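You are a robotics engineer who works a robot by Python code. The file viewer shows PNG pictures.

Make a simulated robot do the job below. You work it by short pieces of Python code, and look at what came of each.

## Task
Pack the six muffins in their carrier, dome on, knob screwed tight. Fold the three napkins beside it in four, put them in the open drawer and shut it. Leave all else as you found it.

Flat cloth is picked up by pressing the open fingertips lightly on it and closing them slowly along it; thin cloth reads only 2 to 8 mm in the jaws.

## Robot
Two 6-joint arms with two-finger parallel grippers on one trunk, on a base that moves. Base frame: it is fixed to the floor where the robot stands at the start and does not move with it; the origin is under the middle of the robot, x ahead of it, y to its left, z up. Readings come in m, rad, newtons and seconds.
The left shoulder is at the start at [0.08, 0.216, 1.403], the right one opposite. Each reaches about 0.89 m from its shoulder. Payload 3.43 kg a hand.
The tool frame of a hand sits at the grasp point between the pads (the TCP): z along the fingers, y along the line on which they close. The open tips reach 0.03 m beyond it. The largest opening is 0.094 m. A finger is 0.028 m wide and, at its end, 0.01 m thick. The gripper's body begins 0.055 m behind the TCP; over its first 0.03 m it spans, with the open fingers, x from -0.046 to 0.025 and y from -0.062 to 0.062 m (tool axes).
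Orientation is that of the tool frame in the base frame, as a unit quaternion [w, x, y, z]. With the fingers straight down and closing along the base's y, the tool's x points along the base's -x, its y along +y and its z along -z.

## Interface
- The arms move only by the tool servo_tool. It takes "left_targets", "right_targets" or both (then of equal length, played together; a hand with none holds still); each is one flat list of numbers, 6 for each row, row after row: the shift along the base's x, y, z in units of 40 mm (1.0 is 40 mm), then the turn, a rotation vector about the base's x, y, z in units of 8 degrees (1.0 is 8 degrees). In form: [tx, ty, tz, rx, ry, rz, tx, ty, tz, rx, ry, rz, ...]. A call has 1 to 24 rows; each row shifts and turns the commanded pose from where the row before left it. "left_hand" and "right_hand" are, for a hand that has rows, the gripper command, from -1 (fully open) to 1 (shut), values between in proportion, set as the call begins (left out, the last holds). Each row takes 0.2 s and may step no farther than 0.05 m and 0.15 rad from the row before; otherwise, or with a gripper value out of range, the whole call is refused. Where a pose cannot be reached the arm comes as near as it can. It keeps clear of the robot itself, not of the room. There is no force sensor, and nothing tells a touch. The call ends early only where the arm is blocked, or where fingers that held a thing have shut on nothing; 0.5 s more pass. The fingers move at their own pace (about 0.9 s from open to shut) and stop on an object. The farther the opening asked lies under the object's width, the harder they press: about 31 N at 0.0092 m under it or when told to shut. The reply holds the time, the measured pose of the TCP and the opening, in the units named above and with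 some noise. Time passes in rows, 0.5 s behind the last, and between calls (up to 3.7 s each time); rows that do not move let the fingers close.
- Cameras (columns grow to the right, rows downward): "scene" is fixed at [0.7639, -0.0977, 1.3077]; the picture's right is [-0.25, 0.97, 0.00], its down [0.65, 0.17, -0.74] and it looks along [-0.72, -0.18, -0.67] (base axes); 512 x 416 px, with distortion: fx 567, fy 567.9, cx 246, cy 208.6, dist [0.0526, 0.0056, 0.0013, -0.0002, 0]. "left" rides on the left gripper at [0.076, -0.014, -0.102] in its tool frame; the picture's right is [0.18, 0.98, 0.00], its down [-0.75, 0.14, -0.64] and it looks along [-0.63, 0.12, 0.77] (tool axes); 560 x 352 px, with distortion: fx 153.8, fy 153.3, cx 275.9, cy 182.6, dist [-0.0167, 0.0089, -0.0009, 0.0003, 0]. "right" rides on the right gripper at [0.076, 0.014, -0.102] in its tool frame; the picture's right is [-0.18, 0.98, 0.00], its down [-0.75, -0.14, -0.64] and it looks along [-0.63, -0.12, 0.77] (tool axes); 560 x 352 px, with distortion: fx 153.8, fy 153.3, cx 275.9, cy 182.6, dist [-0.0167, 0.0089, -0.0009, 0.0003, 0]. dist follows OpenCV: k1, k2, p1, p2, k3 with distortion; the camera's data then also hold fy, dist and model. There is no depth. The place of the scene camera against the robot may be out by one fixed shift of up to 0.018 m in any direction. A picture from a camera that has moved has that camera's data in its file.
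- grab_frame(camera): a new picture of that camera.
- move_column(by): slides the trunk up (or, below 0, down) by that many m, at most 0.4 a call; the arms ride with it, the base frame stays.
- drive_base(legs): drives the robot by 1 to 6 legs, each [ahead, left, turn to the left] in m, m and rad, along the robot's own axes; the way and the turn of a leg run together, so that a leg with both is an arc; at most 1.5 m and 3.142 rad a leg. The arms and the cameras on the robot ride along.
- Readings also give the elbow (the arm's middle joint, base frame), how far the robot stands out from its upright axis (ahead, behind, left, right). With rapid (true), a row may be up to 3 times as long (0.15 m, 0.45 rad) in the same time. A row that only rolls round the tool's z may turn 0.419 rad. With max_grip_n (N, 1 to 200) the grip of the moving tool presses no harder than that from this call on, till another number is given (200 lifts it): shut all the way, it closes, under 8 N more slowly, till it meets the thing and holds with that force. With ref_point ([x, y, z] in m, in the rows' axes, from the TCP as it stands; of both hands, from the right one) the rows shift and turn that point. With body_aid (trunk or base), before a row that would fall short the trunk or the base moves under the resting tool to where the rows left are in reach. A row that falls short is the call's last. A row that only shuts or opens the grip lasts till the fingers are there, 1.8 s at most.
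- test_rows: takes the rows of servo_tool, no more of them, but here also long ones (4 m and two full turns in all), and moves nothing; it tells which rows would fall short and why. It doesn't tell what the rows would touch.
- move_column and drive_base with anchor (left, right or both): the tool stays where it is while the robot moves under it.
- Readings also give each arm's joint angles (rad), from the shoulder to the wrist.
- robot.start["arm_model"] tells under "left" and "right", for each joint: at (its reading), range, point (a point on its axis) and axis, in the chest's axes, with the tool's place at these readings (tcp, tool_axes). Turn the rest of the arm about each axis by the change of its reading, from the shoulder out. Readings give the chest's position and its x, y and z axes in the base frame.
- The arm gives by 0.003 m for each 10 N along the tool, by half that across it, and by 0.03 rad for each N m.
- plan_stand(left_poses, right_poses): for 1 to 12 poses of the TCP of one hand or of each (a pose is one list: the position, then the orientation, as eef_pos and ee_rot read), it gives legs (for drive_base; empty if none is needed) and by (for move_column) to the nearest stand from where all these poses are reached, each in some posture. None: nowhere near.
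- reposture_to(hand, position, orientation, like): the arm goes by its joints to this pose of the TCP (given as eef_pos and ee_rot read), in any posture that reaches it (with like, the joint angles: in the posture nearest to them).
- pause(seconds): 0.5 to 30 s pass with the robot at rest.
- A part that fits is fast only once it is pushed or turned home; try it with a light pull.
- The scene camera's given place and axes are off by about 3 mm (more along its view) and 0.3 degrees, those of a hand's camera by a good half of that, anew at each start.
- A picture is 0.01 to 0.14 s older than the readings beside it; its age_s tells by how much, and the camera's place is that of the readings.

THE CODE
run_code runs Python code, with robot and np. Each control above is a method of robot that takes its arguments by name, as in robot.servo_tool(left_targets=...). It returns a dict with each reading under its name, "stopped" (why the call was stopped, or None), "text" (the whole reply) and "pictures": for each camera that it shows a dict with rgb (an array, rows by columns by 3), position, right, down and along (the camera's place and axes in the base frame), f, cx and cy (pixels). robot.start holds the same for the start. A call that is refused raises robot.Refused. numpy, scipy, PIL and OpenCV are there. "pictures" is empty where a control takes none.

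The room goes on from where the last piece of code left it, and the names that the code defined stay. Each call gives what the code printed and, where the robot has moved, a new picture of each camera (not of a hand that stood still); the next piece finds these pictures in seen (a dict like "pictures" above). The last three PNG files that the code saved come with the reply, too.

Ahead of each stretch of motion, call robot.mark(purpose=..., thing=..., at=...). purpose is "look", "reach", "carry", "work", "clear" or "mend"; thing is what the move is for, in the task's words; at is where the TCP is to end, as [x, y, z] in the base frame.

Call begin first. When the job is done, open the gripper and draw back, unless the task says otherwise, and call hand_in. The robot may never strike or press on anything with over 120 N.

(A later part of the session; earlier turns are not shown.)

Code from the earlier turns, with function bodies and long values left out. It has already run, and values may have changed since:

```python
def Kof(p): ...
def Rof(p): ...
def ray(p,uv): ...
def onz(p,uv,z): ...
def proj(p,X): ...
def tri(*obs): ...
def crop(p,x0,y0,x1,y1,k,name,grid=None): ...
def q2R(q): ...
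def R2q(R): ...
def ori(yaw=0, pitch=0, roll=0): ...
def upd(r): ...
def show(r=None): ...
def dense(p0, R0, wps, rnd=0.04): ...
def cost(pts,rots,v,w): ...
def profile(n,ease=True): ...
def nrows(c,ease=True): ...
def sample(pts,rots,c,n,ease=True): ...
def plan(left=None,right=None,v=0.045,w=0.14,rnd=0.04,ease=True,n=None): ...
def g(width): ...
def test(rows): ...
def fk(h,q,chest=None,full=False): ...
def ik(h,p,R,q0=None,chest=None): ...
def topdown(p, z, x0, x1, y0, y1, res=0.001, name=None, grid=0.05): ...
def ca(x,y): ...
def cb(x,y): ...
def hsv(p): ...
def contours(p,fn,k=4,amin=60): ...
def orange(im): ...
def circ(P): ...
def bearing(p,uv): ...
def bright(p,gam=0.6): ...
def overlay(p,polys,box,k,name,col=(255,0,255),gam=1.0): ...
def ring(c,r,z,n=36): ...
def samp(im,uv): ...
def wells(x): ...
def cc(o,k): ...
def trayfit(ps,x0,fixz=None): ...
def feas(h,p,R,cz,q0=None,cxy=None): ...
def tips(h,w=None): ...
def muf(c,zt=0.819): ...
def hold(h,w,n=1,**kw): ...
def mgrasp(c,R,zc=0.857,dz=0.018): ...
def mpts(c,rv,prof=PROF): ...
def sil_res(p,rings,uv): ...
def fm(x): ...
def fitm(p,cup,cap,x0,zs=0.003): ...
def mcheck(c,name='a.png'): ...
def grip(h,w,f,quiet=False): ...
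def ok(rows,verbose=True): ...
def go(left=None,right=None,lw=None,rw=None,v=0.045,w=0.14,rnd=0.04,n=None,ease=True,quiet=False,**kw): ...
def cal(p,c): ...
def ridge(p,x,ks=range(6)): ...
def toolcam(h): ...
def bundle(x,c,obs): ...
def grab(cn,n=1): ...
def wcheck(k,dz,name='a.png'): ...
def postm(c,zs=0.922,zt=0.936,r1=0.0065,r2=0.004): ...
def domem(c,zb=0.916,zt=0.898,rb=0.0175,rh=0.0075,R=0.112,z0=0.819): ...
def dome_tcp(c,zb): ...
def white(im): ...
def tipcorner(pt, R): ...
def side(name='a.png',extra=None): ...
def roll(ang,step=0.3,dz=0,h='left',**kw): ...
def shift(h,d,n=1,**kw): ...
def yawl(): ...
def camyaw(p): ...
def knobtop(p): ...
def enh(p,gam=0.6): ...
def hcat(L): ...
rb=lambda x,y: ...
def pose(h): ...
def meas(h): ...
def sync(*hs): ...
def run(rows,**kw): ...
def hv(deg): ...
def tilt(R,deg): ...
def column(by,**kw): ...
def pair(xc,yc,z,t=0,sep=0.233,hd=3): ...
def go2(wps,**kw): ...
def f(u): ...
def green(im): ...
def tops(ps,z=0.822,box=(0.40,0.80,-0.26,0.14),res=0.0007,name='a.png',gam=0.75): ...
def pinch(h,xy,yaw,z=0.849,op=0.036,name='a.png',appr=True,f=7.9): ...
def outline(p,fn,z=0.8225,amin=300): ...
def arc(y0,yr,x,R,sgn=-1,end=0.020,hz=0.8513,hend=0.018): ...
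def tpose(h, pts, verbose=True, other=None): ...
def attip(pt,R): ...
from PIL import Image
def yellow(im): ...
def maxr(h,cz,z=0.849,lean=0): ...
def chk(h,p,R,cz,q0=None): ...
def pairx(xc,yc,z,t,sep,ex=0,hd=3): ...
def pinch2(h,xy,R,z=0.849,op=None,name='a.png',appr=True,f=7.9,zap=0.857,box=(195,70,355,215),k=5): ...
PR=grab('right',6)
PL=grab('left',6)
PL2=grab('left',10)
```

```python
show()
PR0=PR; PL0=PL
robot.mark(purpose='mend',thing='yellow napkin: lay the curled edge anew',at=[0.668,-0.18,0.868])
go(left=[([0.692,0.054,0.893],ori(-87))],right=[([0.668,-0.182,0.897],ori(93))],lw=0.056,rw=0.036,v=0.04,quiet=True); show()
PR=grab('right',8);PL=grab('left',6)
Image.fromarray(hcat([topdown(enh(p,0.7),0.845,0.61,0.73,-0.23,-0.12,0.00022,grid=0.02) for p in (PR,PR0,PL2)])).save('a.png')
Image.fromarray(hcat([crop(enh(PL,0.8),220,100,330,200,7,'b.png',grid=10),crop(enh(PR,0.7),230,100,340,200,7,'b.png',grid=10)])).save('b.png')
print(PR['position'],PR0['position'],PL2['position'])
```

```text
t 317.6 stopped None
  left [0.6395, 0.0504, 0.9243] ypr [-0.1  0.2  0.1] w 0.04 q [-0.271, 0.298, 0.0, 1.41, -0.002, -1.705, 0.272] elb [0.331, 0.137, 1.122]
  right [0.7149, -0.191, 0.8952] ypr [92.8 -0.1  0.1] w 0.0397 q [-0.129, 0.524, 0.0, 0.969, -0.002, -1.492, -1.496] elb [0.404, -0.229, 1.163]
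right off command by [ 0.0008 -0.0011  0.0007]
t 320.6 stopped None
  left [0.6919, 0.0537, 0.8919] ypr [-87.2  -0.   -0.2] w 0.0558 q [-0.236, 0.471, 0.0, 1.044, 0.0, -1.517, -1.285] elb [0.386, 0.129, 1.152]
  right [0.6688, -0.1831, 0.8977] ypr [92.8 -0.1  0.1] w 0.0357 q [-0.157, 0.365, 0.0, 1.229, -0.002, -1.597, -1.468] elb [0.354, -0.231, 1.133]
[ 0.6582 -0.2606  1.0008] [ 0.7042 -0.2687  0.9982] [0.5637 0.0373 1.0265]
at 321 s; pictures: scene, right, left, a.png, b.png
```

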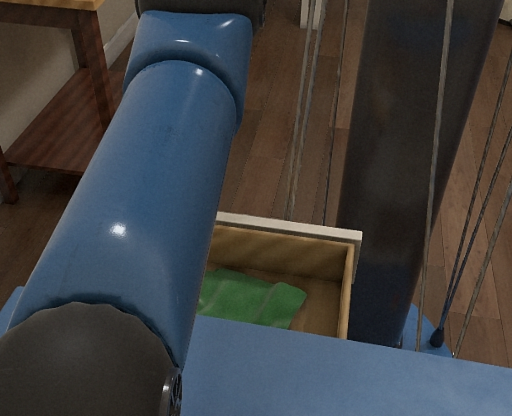

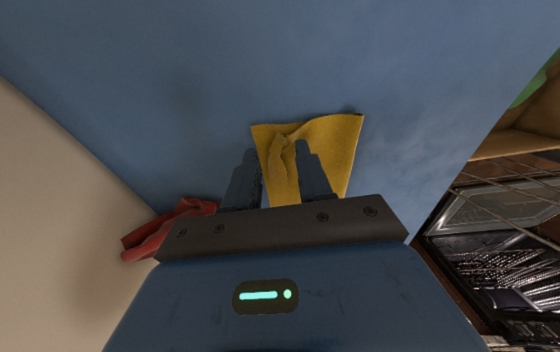

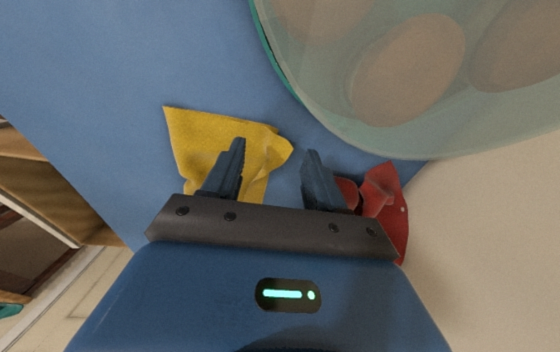

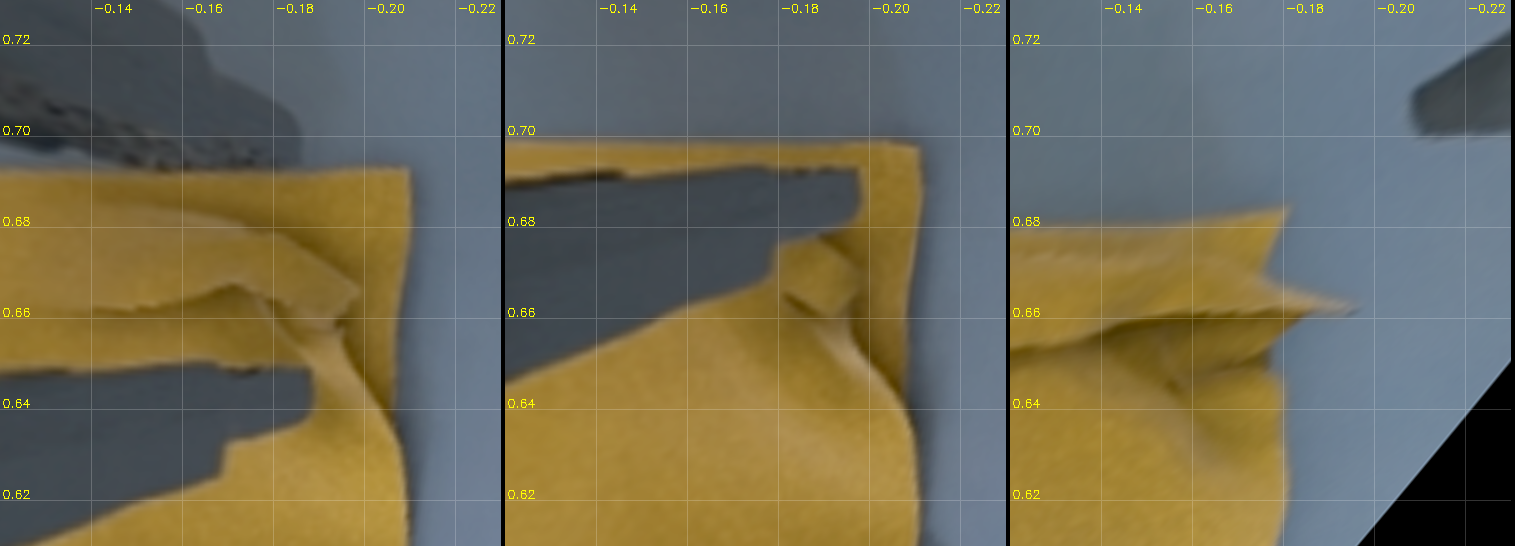

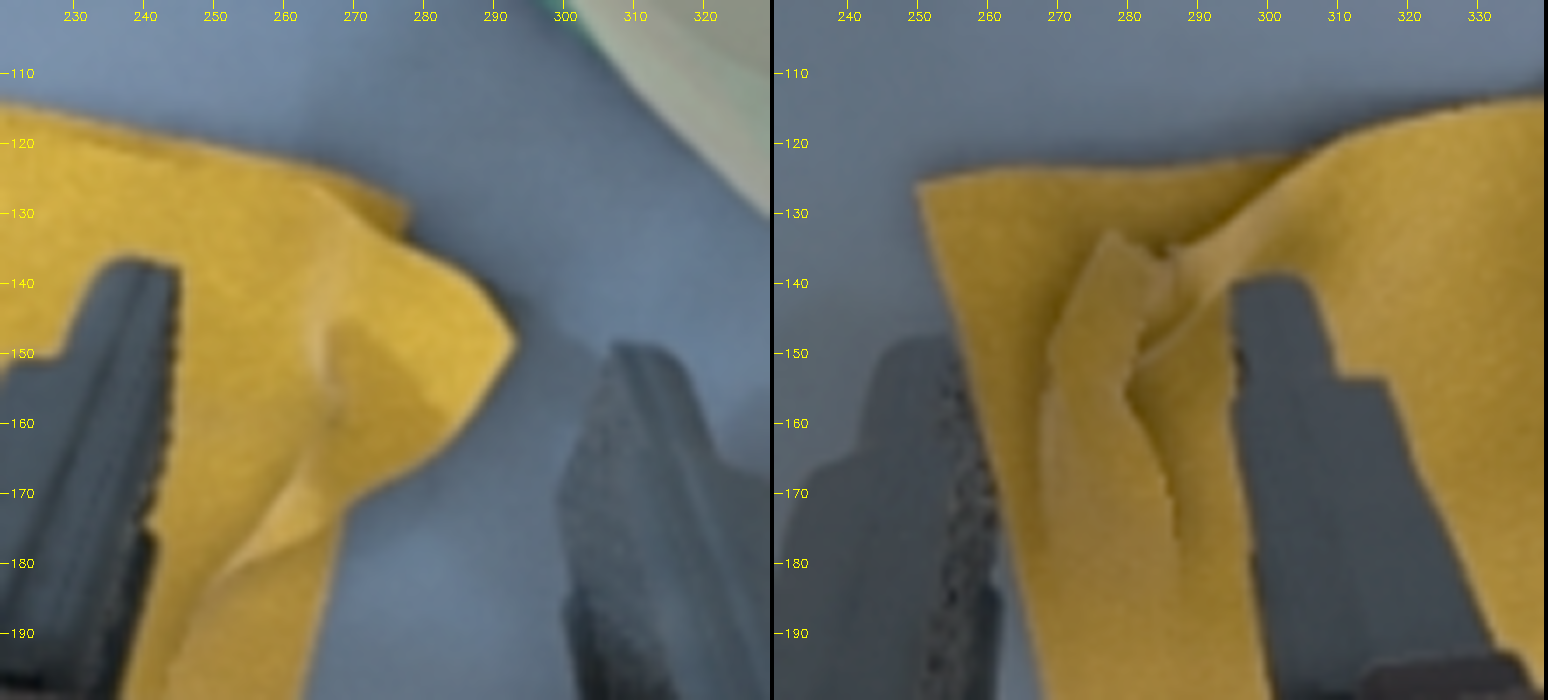

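```python
R_=ori(93)
go(right=[([0.671,-0.180,0.860],R_)],rw=0.05,v=0.02,quiet=True)
A0=grab('right',2)
go(right=[([0.695,-0.181,0.860],R_)],v=0.012,quiet=True)
A1=grab('right',2);PL=grab('left',2)
Image.fromarray(hcat([crop(enh(p,0.7),230,100,380,210,5,'b.png',grid=10) for p in (A0,A1)])).save('b.png')
```

```text
right off command by [ 0.0014 -0.001   0.0011]
right off command by [ 0.0008 -0.0009  0.0008]
at 323 s; pictures: scene, right, b.png
```

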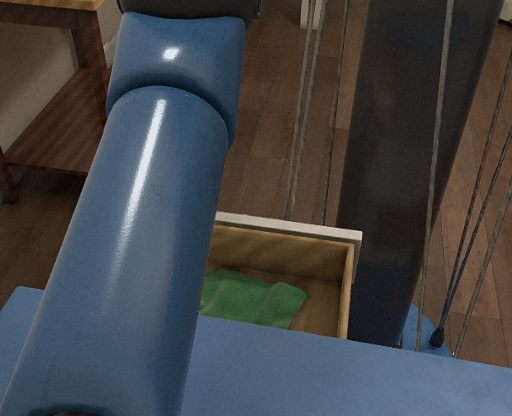

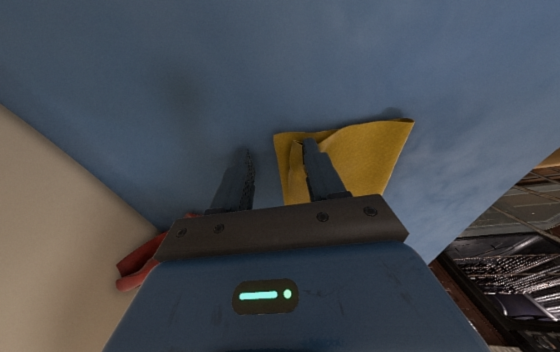

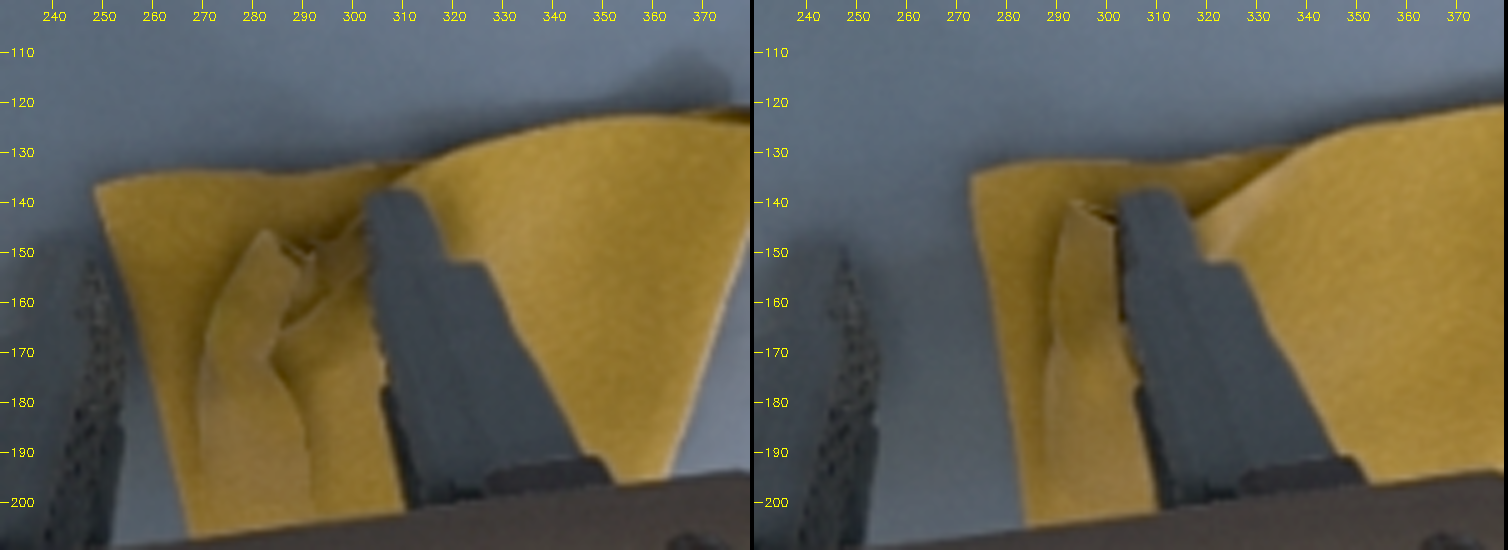

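```python
go(right=[([0.708,-0.181,0.866],R_),([0.718,-0.181,0.868],R_)],v=0.01,rnd=0.005,quiet=True)
A2=grab('right',3)
Image.fromarray(hcat([crop(enh(p,0.7),250,100,400,210,5,'b.png',grid=10) for p in (A1,A2)])).save('b.png')
Image.fromarray(hcat([topdown(enh(p,0.7),0.826,0.55,0.75,-0.23,-0.10,0.0003,grid=0.02) for p in (A1,A2)])).save('a.png')
```

```text
right off command by [ 0.001  -0.0006  0.0006]
at 324 s; pictures: scene, right, b.png, a.png
```

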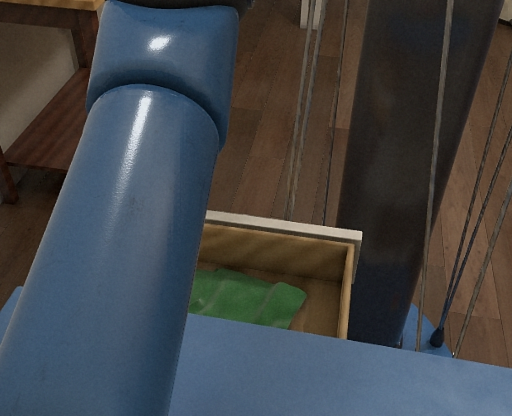

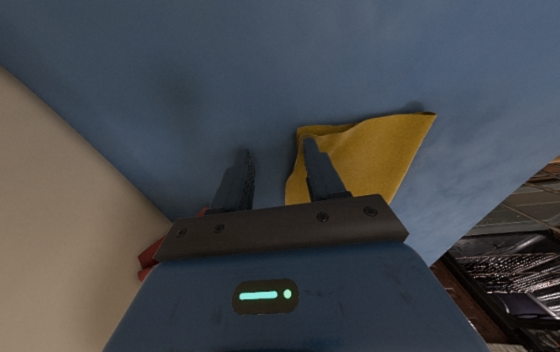

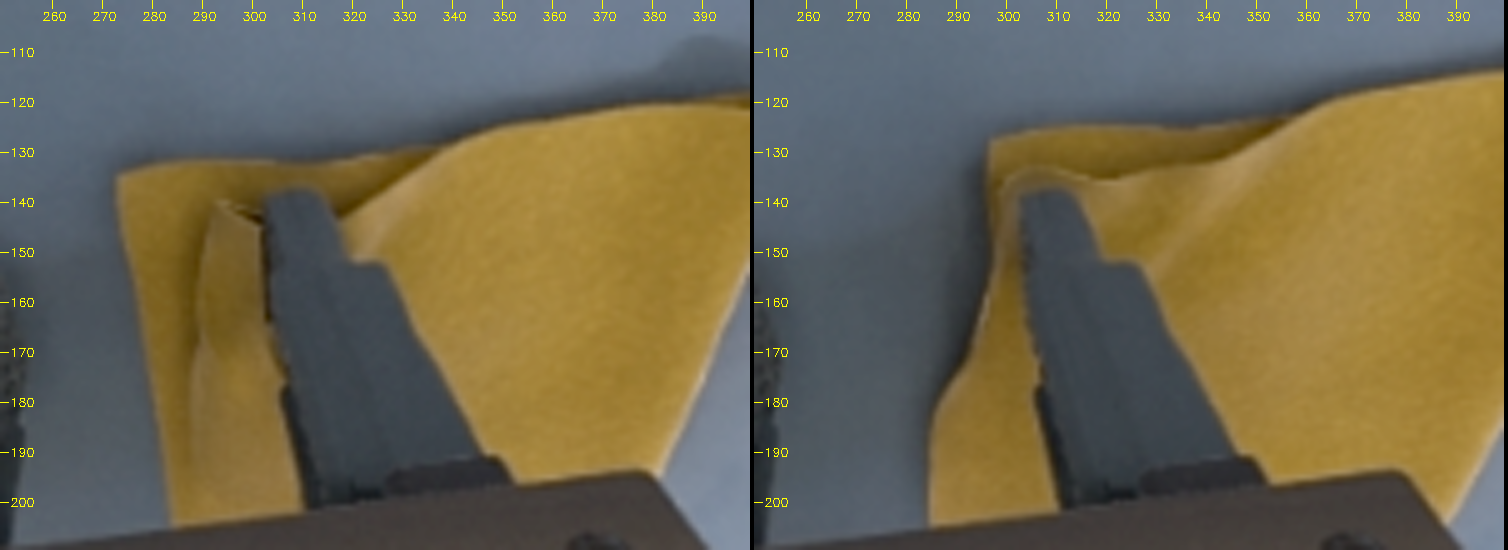

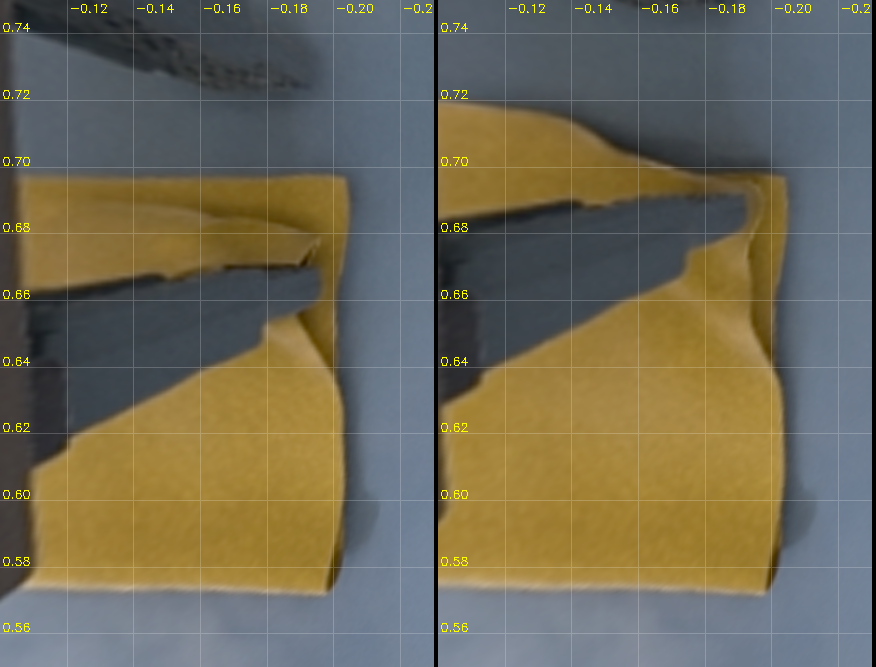

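```python
PL3=grab('left',6)
Image.fromarray(hcat([topdown(enh(p,0.8),0.826,0.55,0.75,-0.06,0.10,0.0003,grid=0.02) for p in (PL0,PL3)])).save('a.png')
crop(enh(PL3,0.8),150,90,330,210,7,'b.png',grid=10);
```

```text
at 324 s; pictures: a.png, b.png
```

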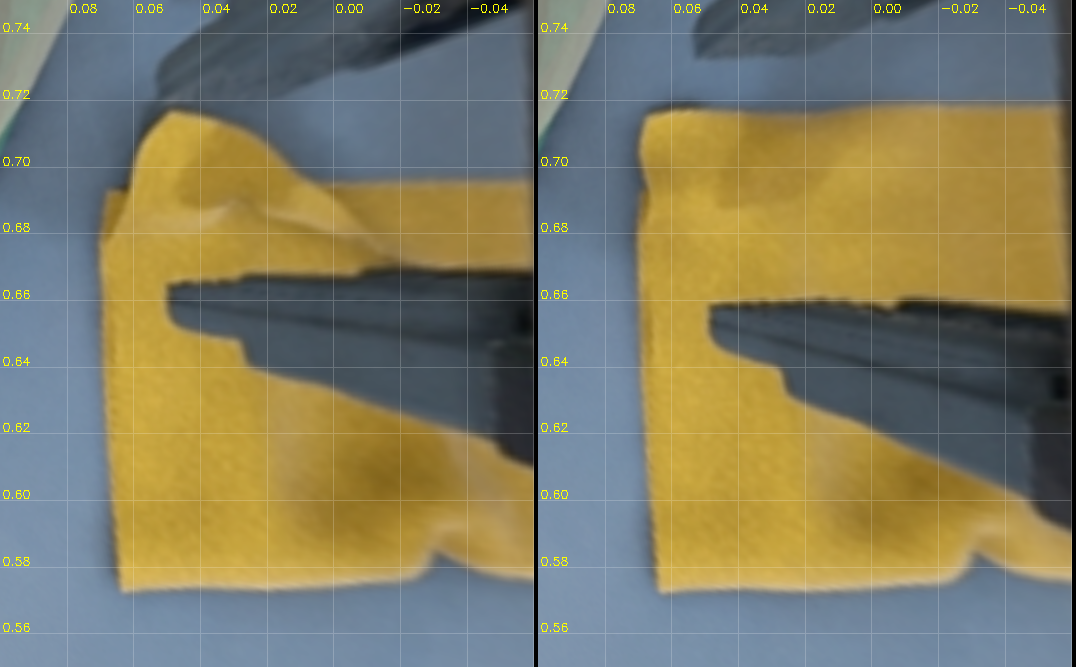

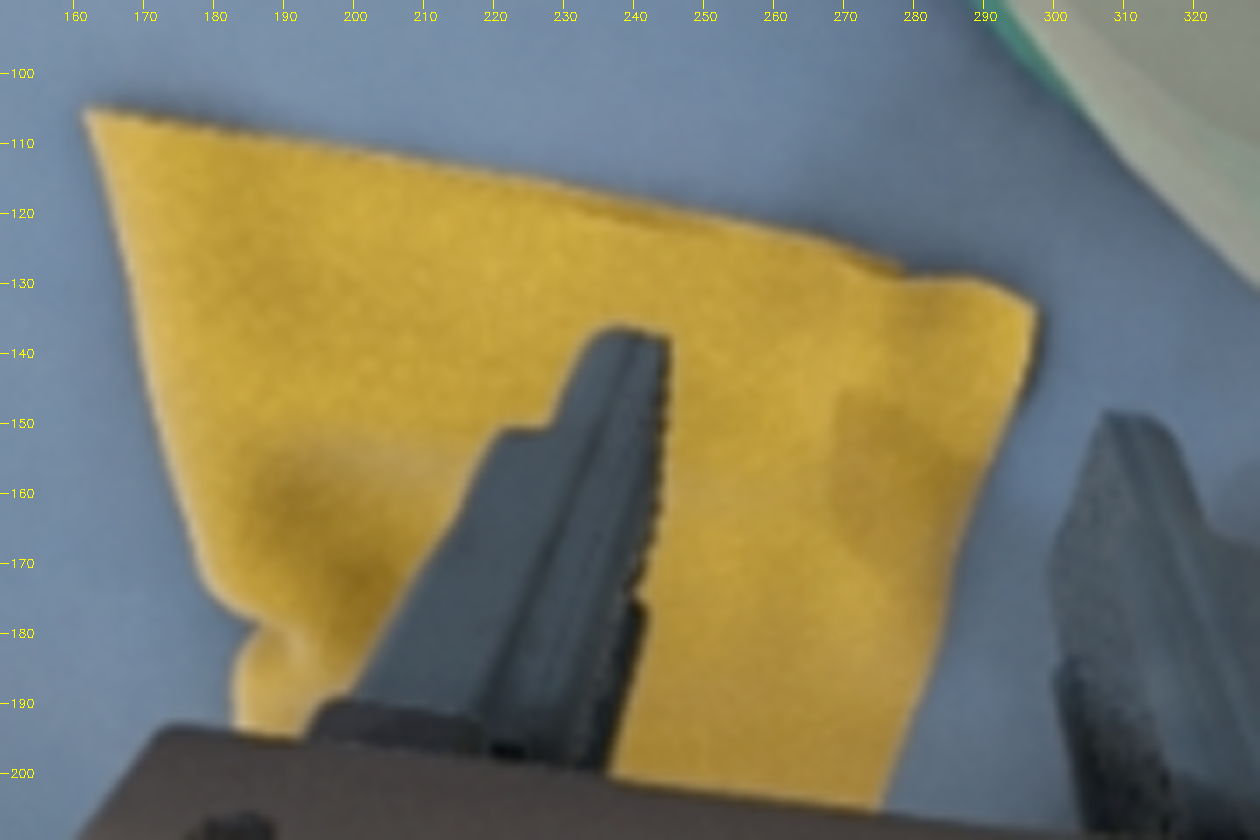

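```python
RL=ori(-87,0,-1)
print(RL.apply([0,1,0]))   # finger on tool +y side
# outer (far, +x) finger must be the lower one
v_=RL.apply([0,1,0]); v_=v_ if v_[0]>0 else -v_; print('far finger dz',v_[2])
if v_[2]>0: RL=ori(-87,0,1)
rows=plan(left=[([0.710,0.056,0.857],RL)],v=0.025)
n=len(rows['left']); rr=np.zeros((n,6)); rr[0,:3]=np.array([-0.012,-0.001,-0.004])/0.04
rows['right']=rr
print(n,ok(rows))
run(rows,lw=0.026,rw=0.026,max_grip_n=200,quiet=True)
r=go(left=[([0.710,0.056,0.849],RL)],v=0.005,quiet=True); print(r['left_eef_pos'],r['left_width'],r['right_width'])
A0=grab('right',2);B0=grab('left',2)
Image.fromarray(hcat([crop(enh(B0,0.8),220,100,340,200,6,'b.png',grid=10),crop(enh(A0,0.7),230,100,350,200,6,'b.png',grid=10)])).save('b.png')
```

```text
[ 0.9985  0.0523 -0.0175]
far finger dz -0.01745240643728352
3 True
right off command by [ 0.0009 -0.0012  0.0002]
left off command by [-0.0003 -0.0003  0.0022]
[0.7097, 0.0557, 0.8512] 0.0257 0.0257
at 326 s; pictures: scene, right, left, b.png
```

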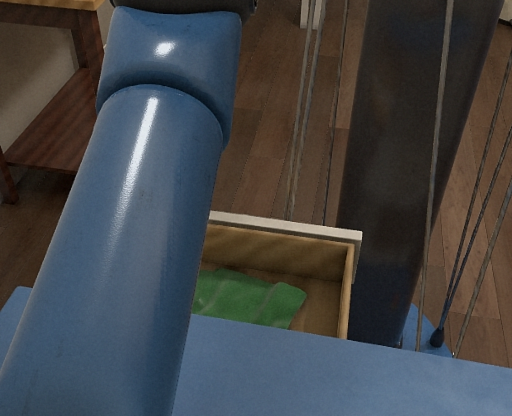

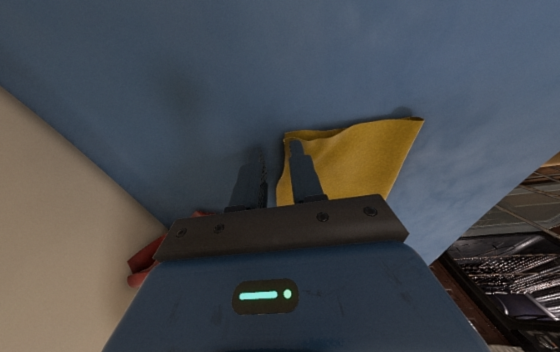

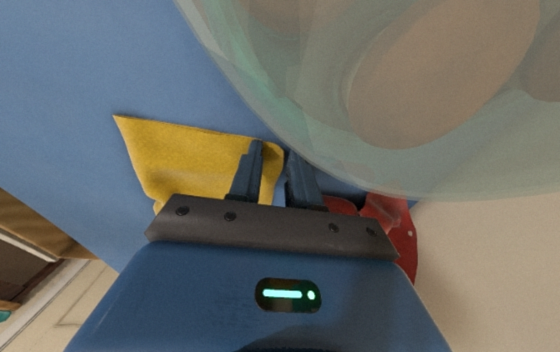

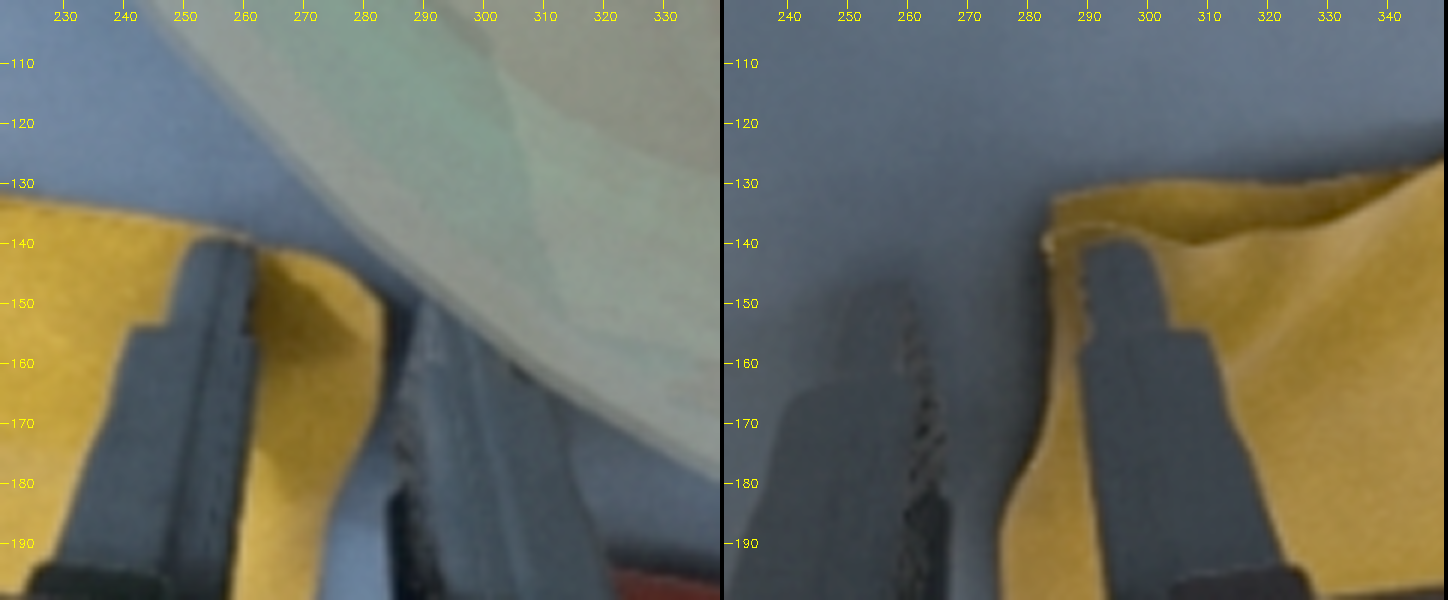

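```python
n=9
rl=np.zeros((n,6)); rl[:,0]=-0.011/0.04/n; rl[:,1]=-0.0006/0.04/n
rr=rl.copy(); rr[:3,2]=-0.003/0.04/3
r=run({'left':rl,'right':rr},lw=0,rw=0,max_grip_n=7.9,quiet=True); print(r['left_width'],r['right_width'],r['stopped'])
A1=grab('right',2);B1=grab('left',2)
Image.fromarray(hcat([crop(enh(B1,0.8),220,100,340,200,6,'b.png',grid=10),crop(enh(A1,0.7),230,100,350,200,6,'b.png',grid=10)])).save('b.png')
```

```text
left off command by [ 0.0007 -0.0005  0.0023]
right off command by [ 0.0003 -0.0016  0.0001]
0.0019 0.0019 None
at 328 s; pictures: scene, right, left, b.png
```

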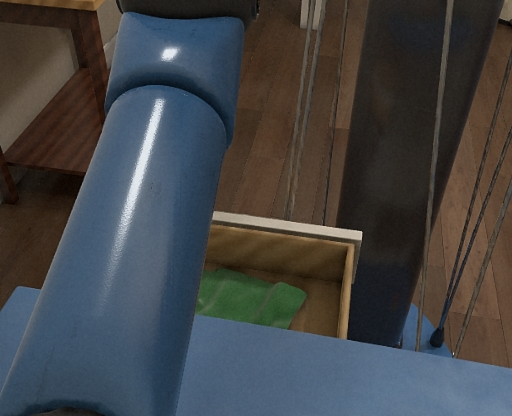

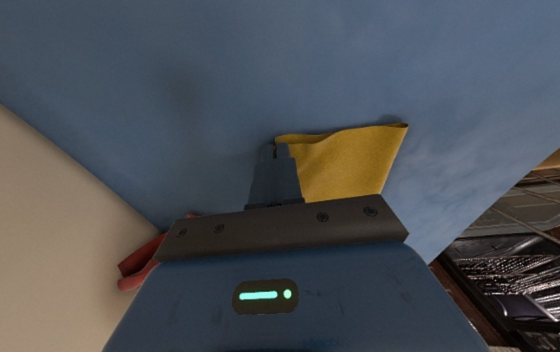

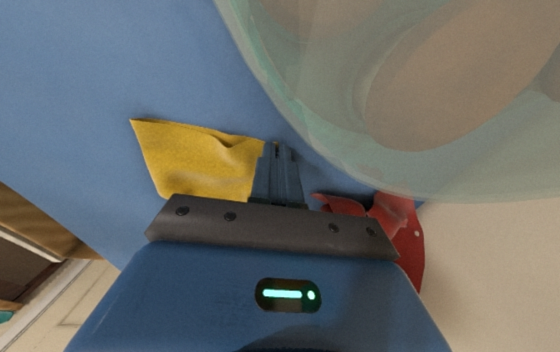

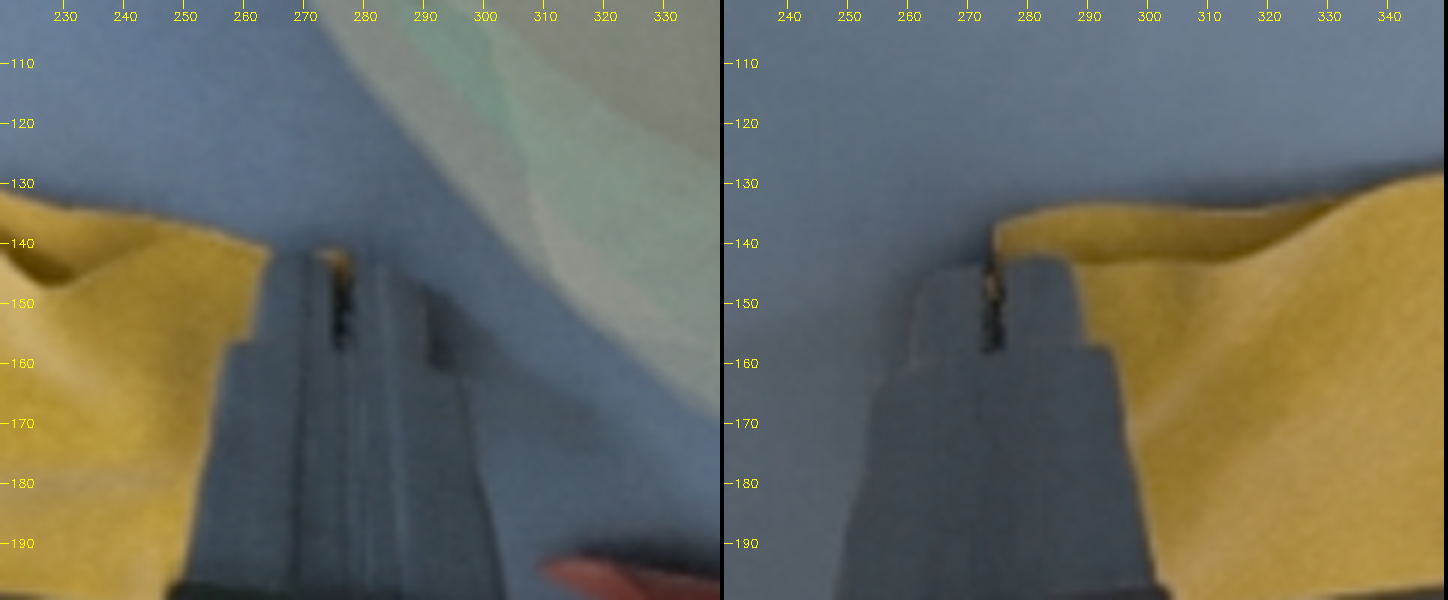

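```python
print(pose('left')[0],pose('right')[0])
go2([pair(0.685,-0.0655,0.888,0,0.241,1),pair(0.63,-0.066,0.945,0,0.243,1),pair(0.585,-0.066,0.965,2,0.243,1)],v=0.03,rnd=0.03,quiet=True); show()
PR=grab('right',4);PL=grab('left',4)
Image.fromarray(hcat([topdown(enh(PL,0.75),0.822,0.52,0.76,-0.10,0.11,0.0004,grid=0.02),topdown(enh(PR,0.7),0.822,0.52,0.76,-0.24,-0.03,0.0004,grid=0.02)])).save('a.png')
Image.fromarray(hcat([crop(enh(PL,0.8),220,90,380,215,5,'b.png',grid=20),crop(enh(PR,0.7),170,90,330,215,5,'b.png',grid=20)])).save('b.png')
```

```text
[0.699  0.0554 0.849 ] [ 0.695  -0.1826  0.861 ]
right off command by [ 0.0014 -0.001   0.0009]
t 329.8 stopped None
  left [0.5823, 0.0548, 0.9652] ypr [-89.    0.1   2. ] w 0.0019 q [-0.302, 0.138, 0.0, 1.758, -0.01, -1.862, -1.251] elb [0.277, 0.149, 1.104]
  right [0.5885, -0.1885, 0.9659] ypr [91.1 -0.1 -1.5] w 0.0019 q [-0.176, 0.129, 0.0, 1.772, -0.005, -1.873, -1.421] elb [0.274, -0.242, 1.103]
at 330 s; pictures: scene, right, left, a.png, b.png
```

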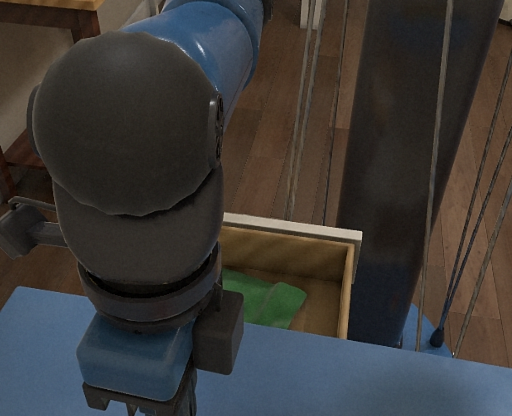

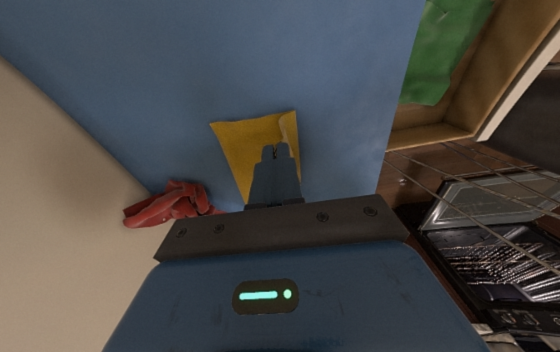

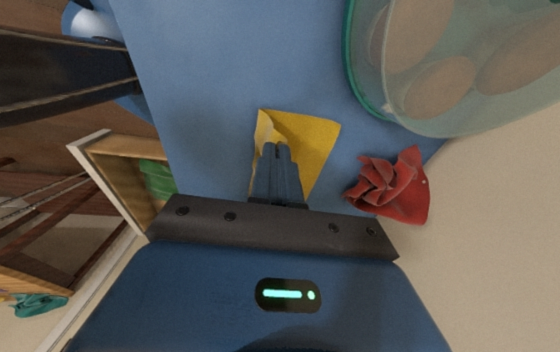

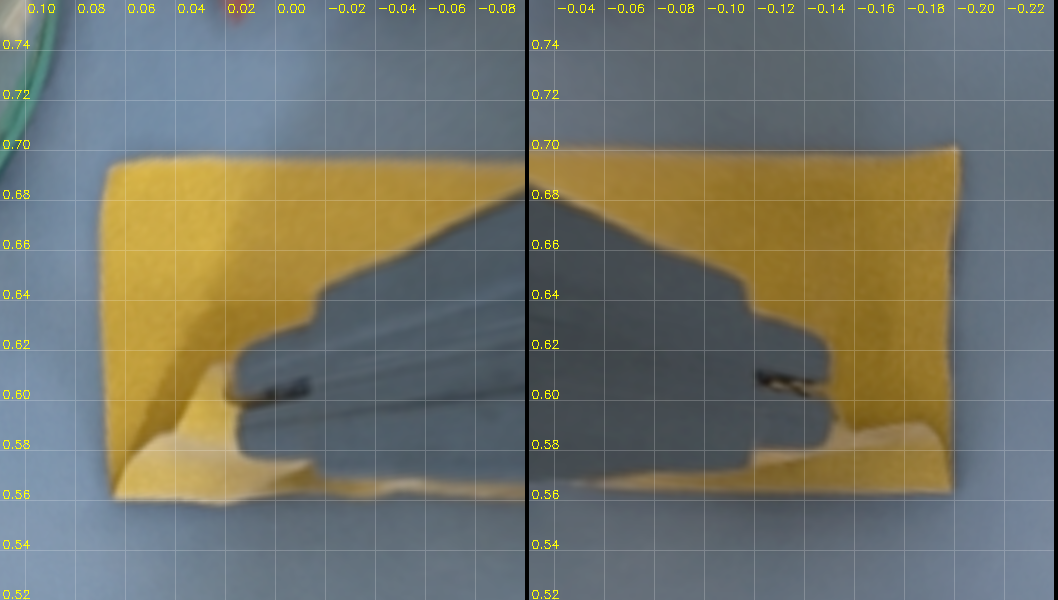

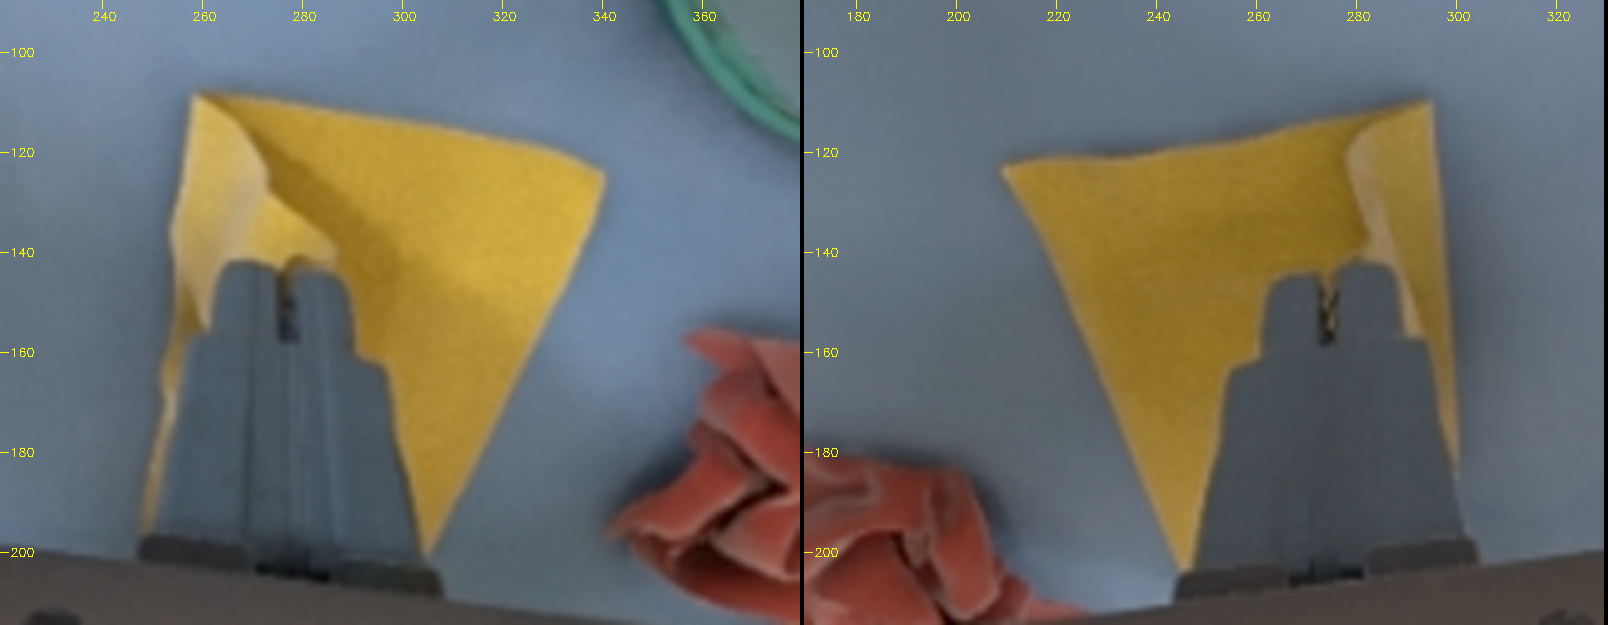

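```python
go2([pair(0.63,-0.067,0.937,0,0.244,1),pair(0.665,-0.067,0.895,0,0.244,0.5),pair(0.680,-0.067,0.861,0,0.244,0)],v=0.025,rnd=0.025,quiet=True); show()
PR=grab('right',4);PL=grab('left',4)
Image.fromarray(hcat([topdown(enh(PL,0.75),0.824,0.52,0.76,-0.06,0.11,0.0003,grid=0.02),topdown(enh(PR,0.7),0.824,0.52,0.76,-0.24,-0.07,0.0003,grid=0.02)])).save('a.png')
```

```text
right off command by [ 0.0008 -0.0006  0.0009]
t 332.6 stopped None
  left [0.6795, 0.0543, 0.8604] ypr [-90.    0.2   0. ] w 0.0019 q [-0.239, 0.45, 0.0, 0.977, 0.002, -1.426, -1.328] elb [0.379, 0.129, 1.148]
  right [0.6808, -0.1896, 0.8619] ypr [90.  -0.1  0.2] w 0.0019 q [-0.14, 0.426, 0.0, 1.021, -0.002, -1.45, -1.436] elb [0.374, -0.231, 1.143]
at 333 s; pictures: scene, right, left, a.png
```

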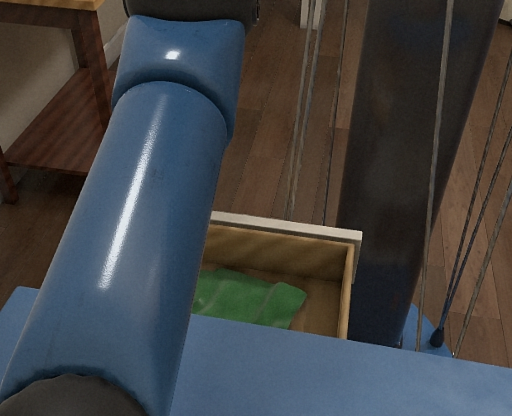

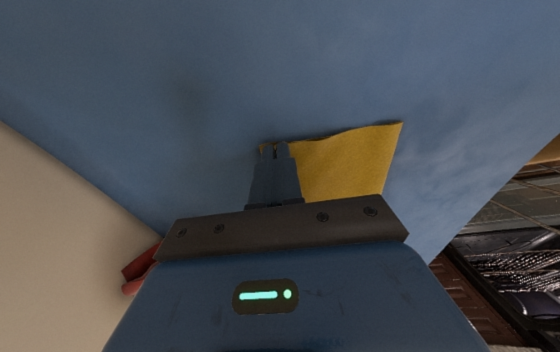

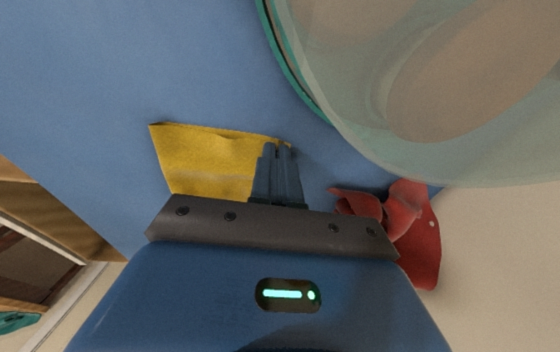

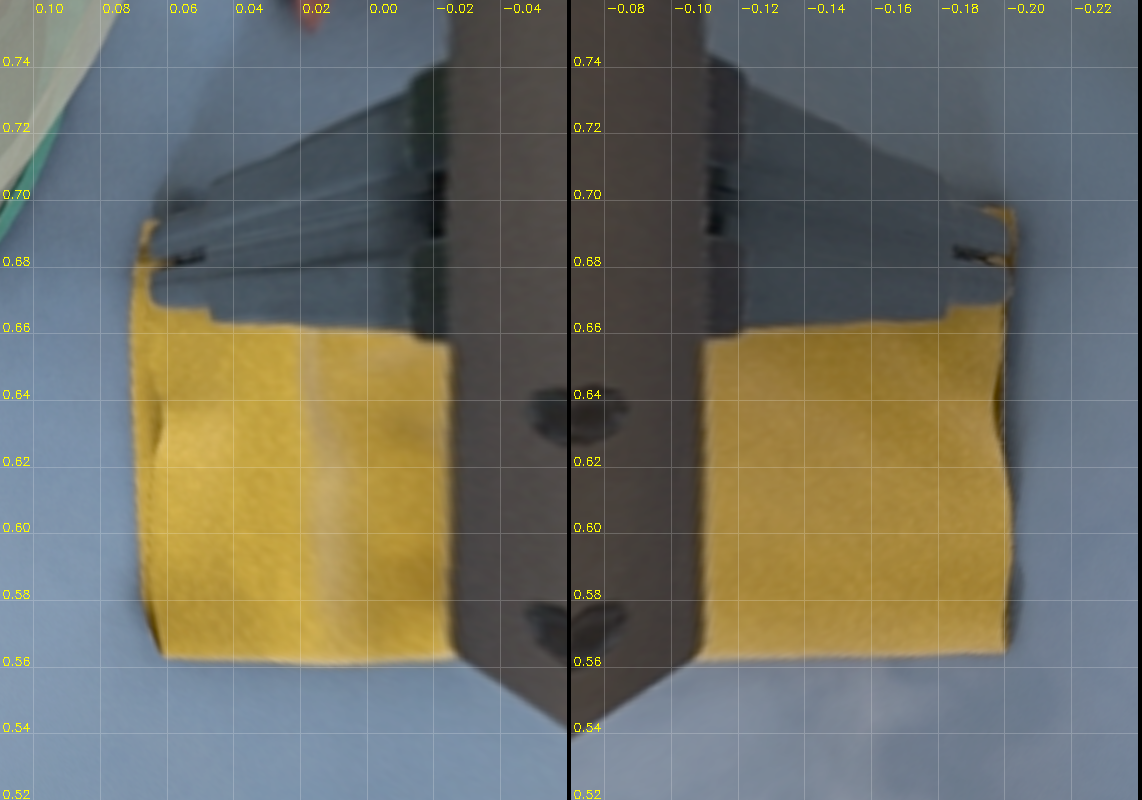

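```python
robot.mark(purpose='clear',thing='yellow napkin: let go of the first fold',at=[0.703,-0.189,0.89])
rl=np.zeros((6,6)); rl[2:,:3]=np.array([[0.010,0,0],[0.011,0,0.001],[0.002,0,0.012],[0,0,0.018]])/0.04
r=run({'left':rl,'right':rl.copy()},lw=0.018,rw=0.018,max_grip_n=200,quiet=True); show()
PR=grab('right',4);PL=grab('left',4)
Image.fromarray(hcat([topdown(enh(PL,0.75),0.824,0.52,0.76,-0.06,0.11,0.0003,grid=0.02),topdown(enh(PR,0.7),0.824,0.52,0.76,-0.24,-0.07,0.0003,grid=0.02)])).save('a.png')
```

```text
right off command by [ 0.0005 -0.0014  0.0007]
t 334.6 stopped None
  left [0.7023, 0.0547, 0.8922] ypr [-90.4   0.1   0.1] w 0.018 q [-0.227, 0.508, 0.0, 0.983, 0.002, -1.491, -1.346] elb [0.397, 0.127, 1.159]
  right [0.7035, -0.1904, 0.8927] ypr [90.  -0.1  0.2] w 0.0177 q [-0.133, 0.487, 0.0, 1.021, -0.002, -1.511, -1.443] elb [0.392, -0.23, 1.155]
at 335 s; pictures: scene, right, left, a.png
```

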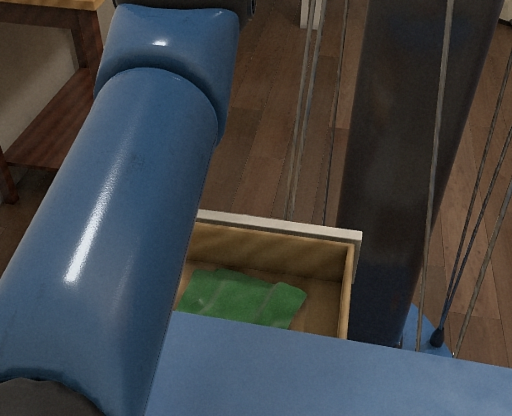

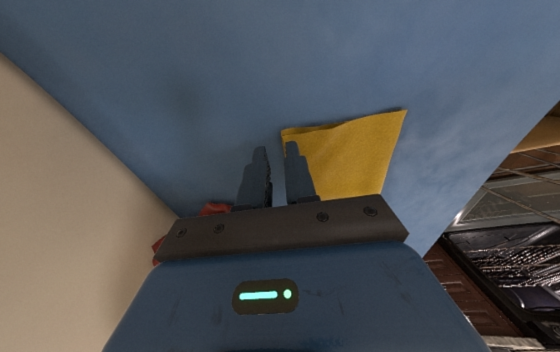

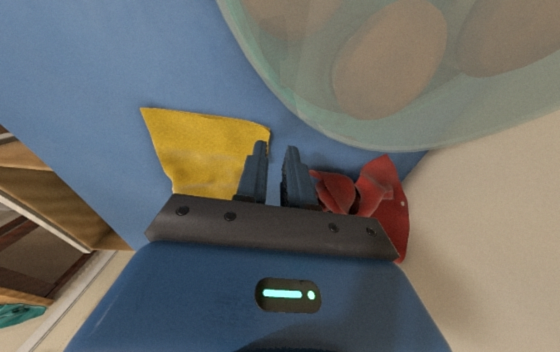

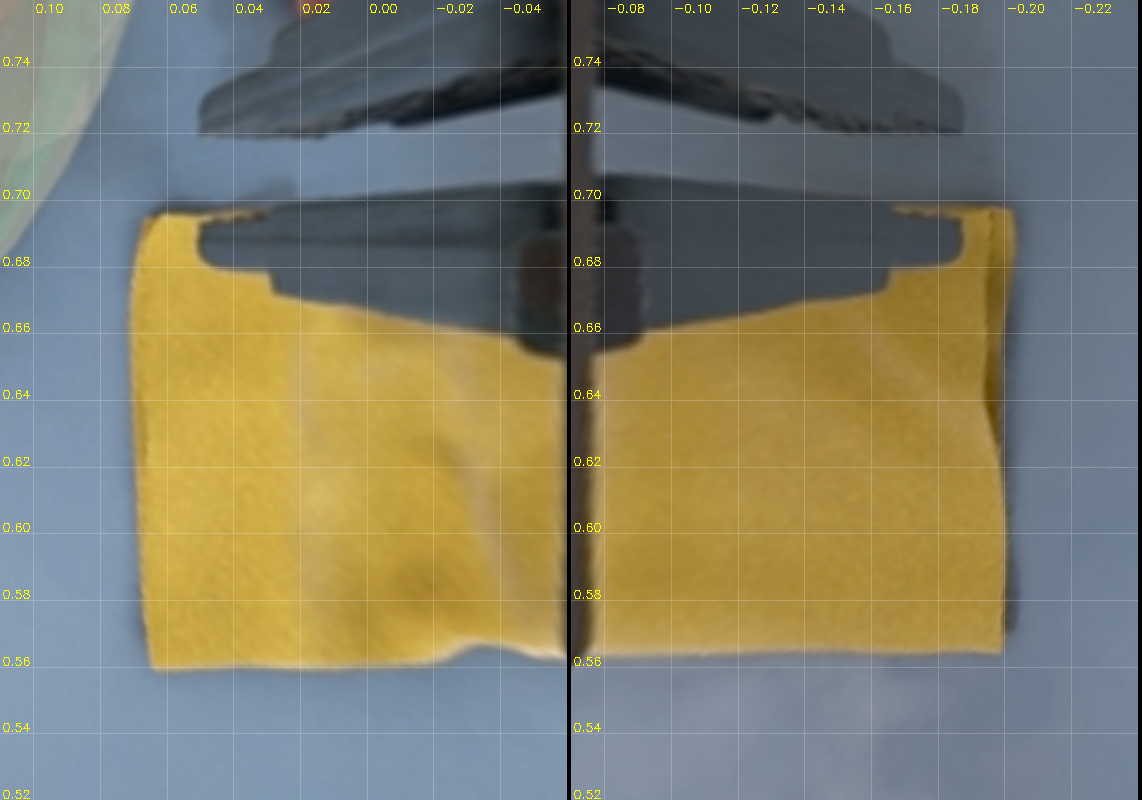

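```python
robot.mark(purpose='reach',thing='yellow napkin, left end of the strip',at=[0.629,0.056,0.849])
RL=ori(0,0,-0.5); print('outer (+y) finger dz',RL.apply([0,1,0]))
go(left=[([0.66,0.054,0.895],ori(-40)),([0.629,0.056,0.875],ori(-4,0,-0.5)),([0.629,0.056,0.858],RL)],right=[([0.57,-0.335,0.915],ori(90))],lw=0.036,rw=0.04,v=0.045,rnd=0.015,quiet=True); show()
r=pinch2('left',[0.629,0.056],RL,appr=False)
```

```text
outer (+y) finger dz [ 0.      1.     -0.0087]
right off command by [ 0.0012 -0.0008 -0.0002]
t 337.8 stopped None
  left [0.6286, 0.0553, 0.8575] ypr [-0.3  0.1 -0.3] w 0.036 q [-0.264, 0.279, 0.0, 1.23, 0.005, -1.506, 0.26] elb [0.325, 0.14, 1.12]
  right [0.5712, -0.3358, 0.9148] ypr [90.2 -0.3  0.2] w 0.0397 q [0.201, 0.087, 0.0, 1.663, -0.005, -1.751, -1.778] elb [0.259, -0.27, 1.1]
left off command by [-0.0001 -0.001   0.0021]
left off command by [ 0.0002 -0.001   0.0022]
contact z 0.8511 width 0.0037
at 341 s; pictures: scene, right, left, a.png
```

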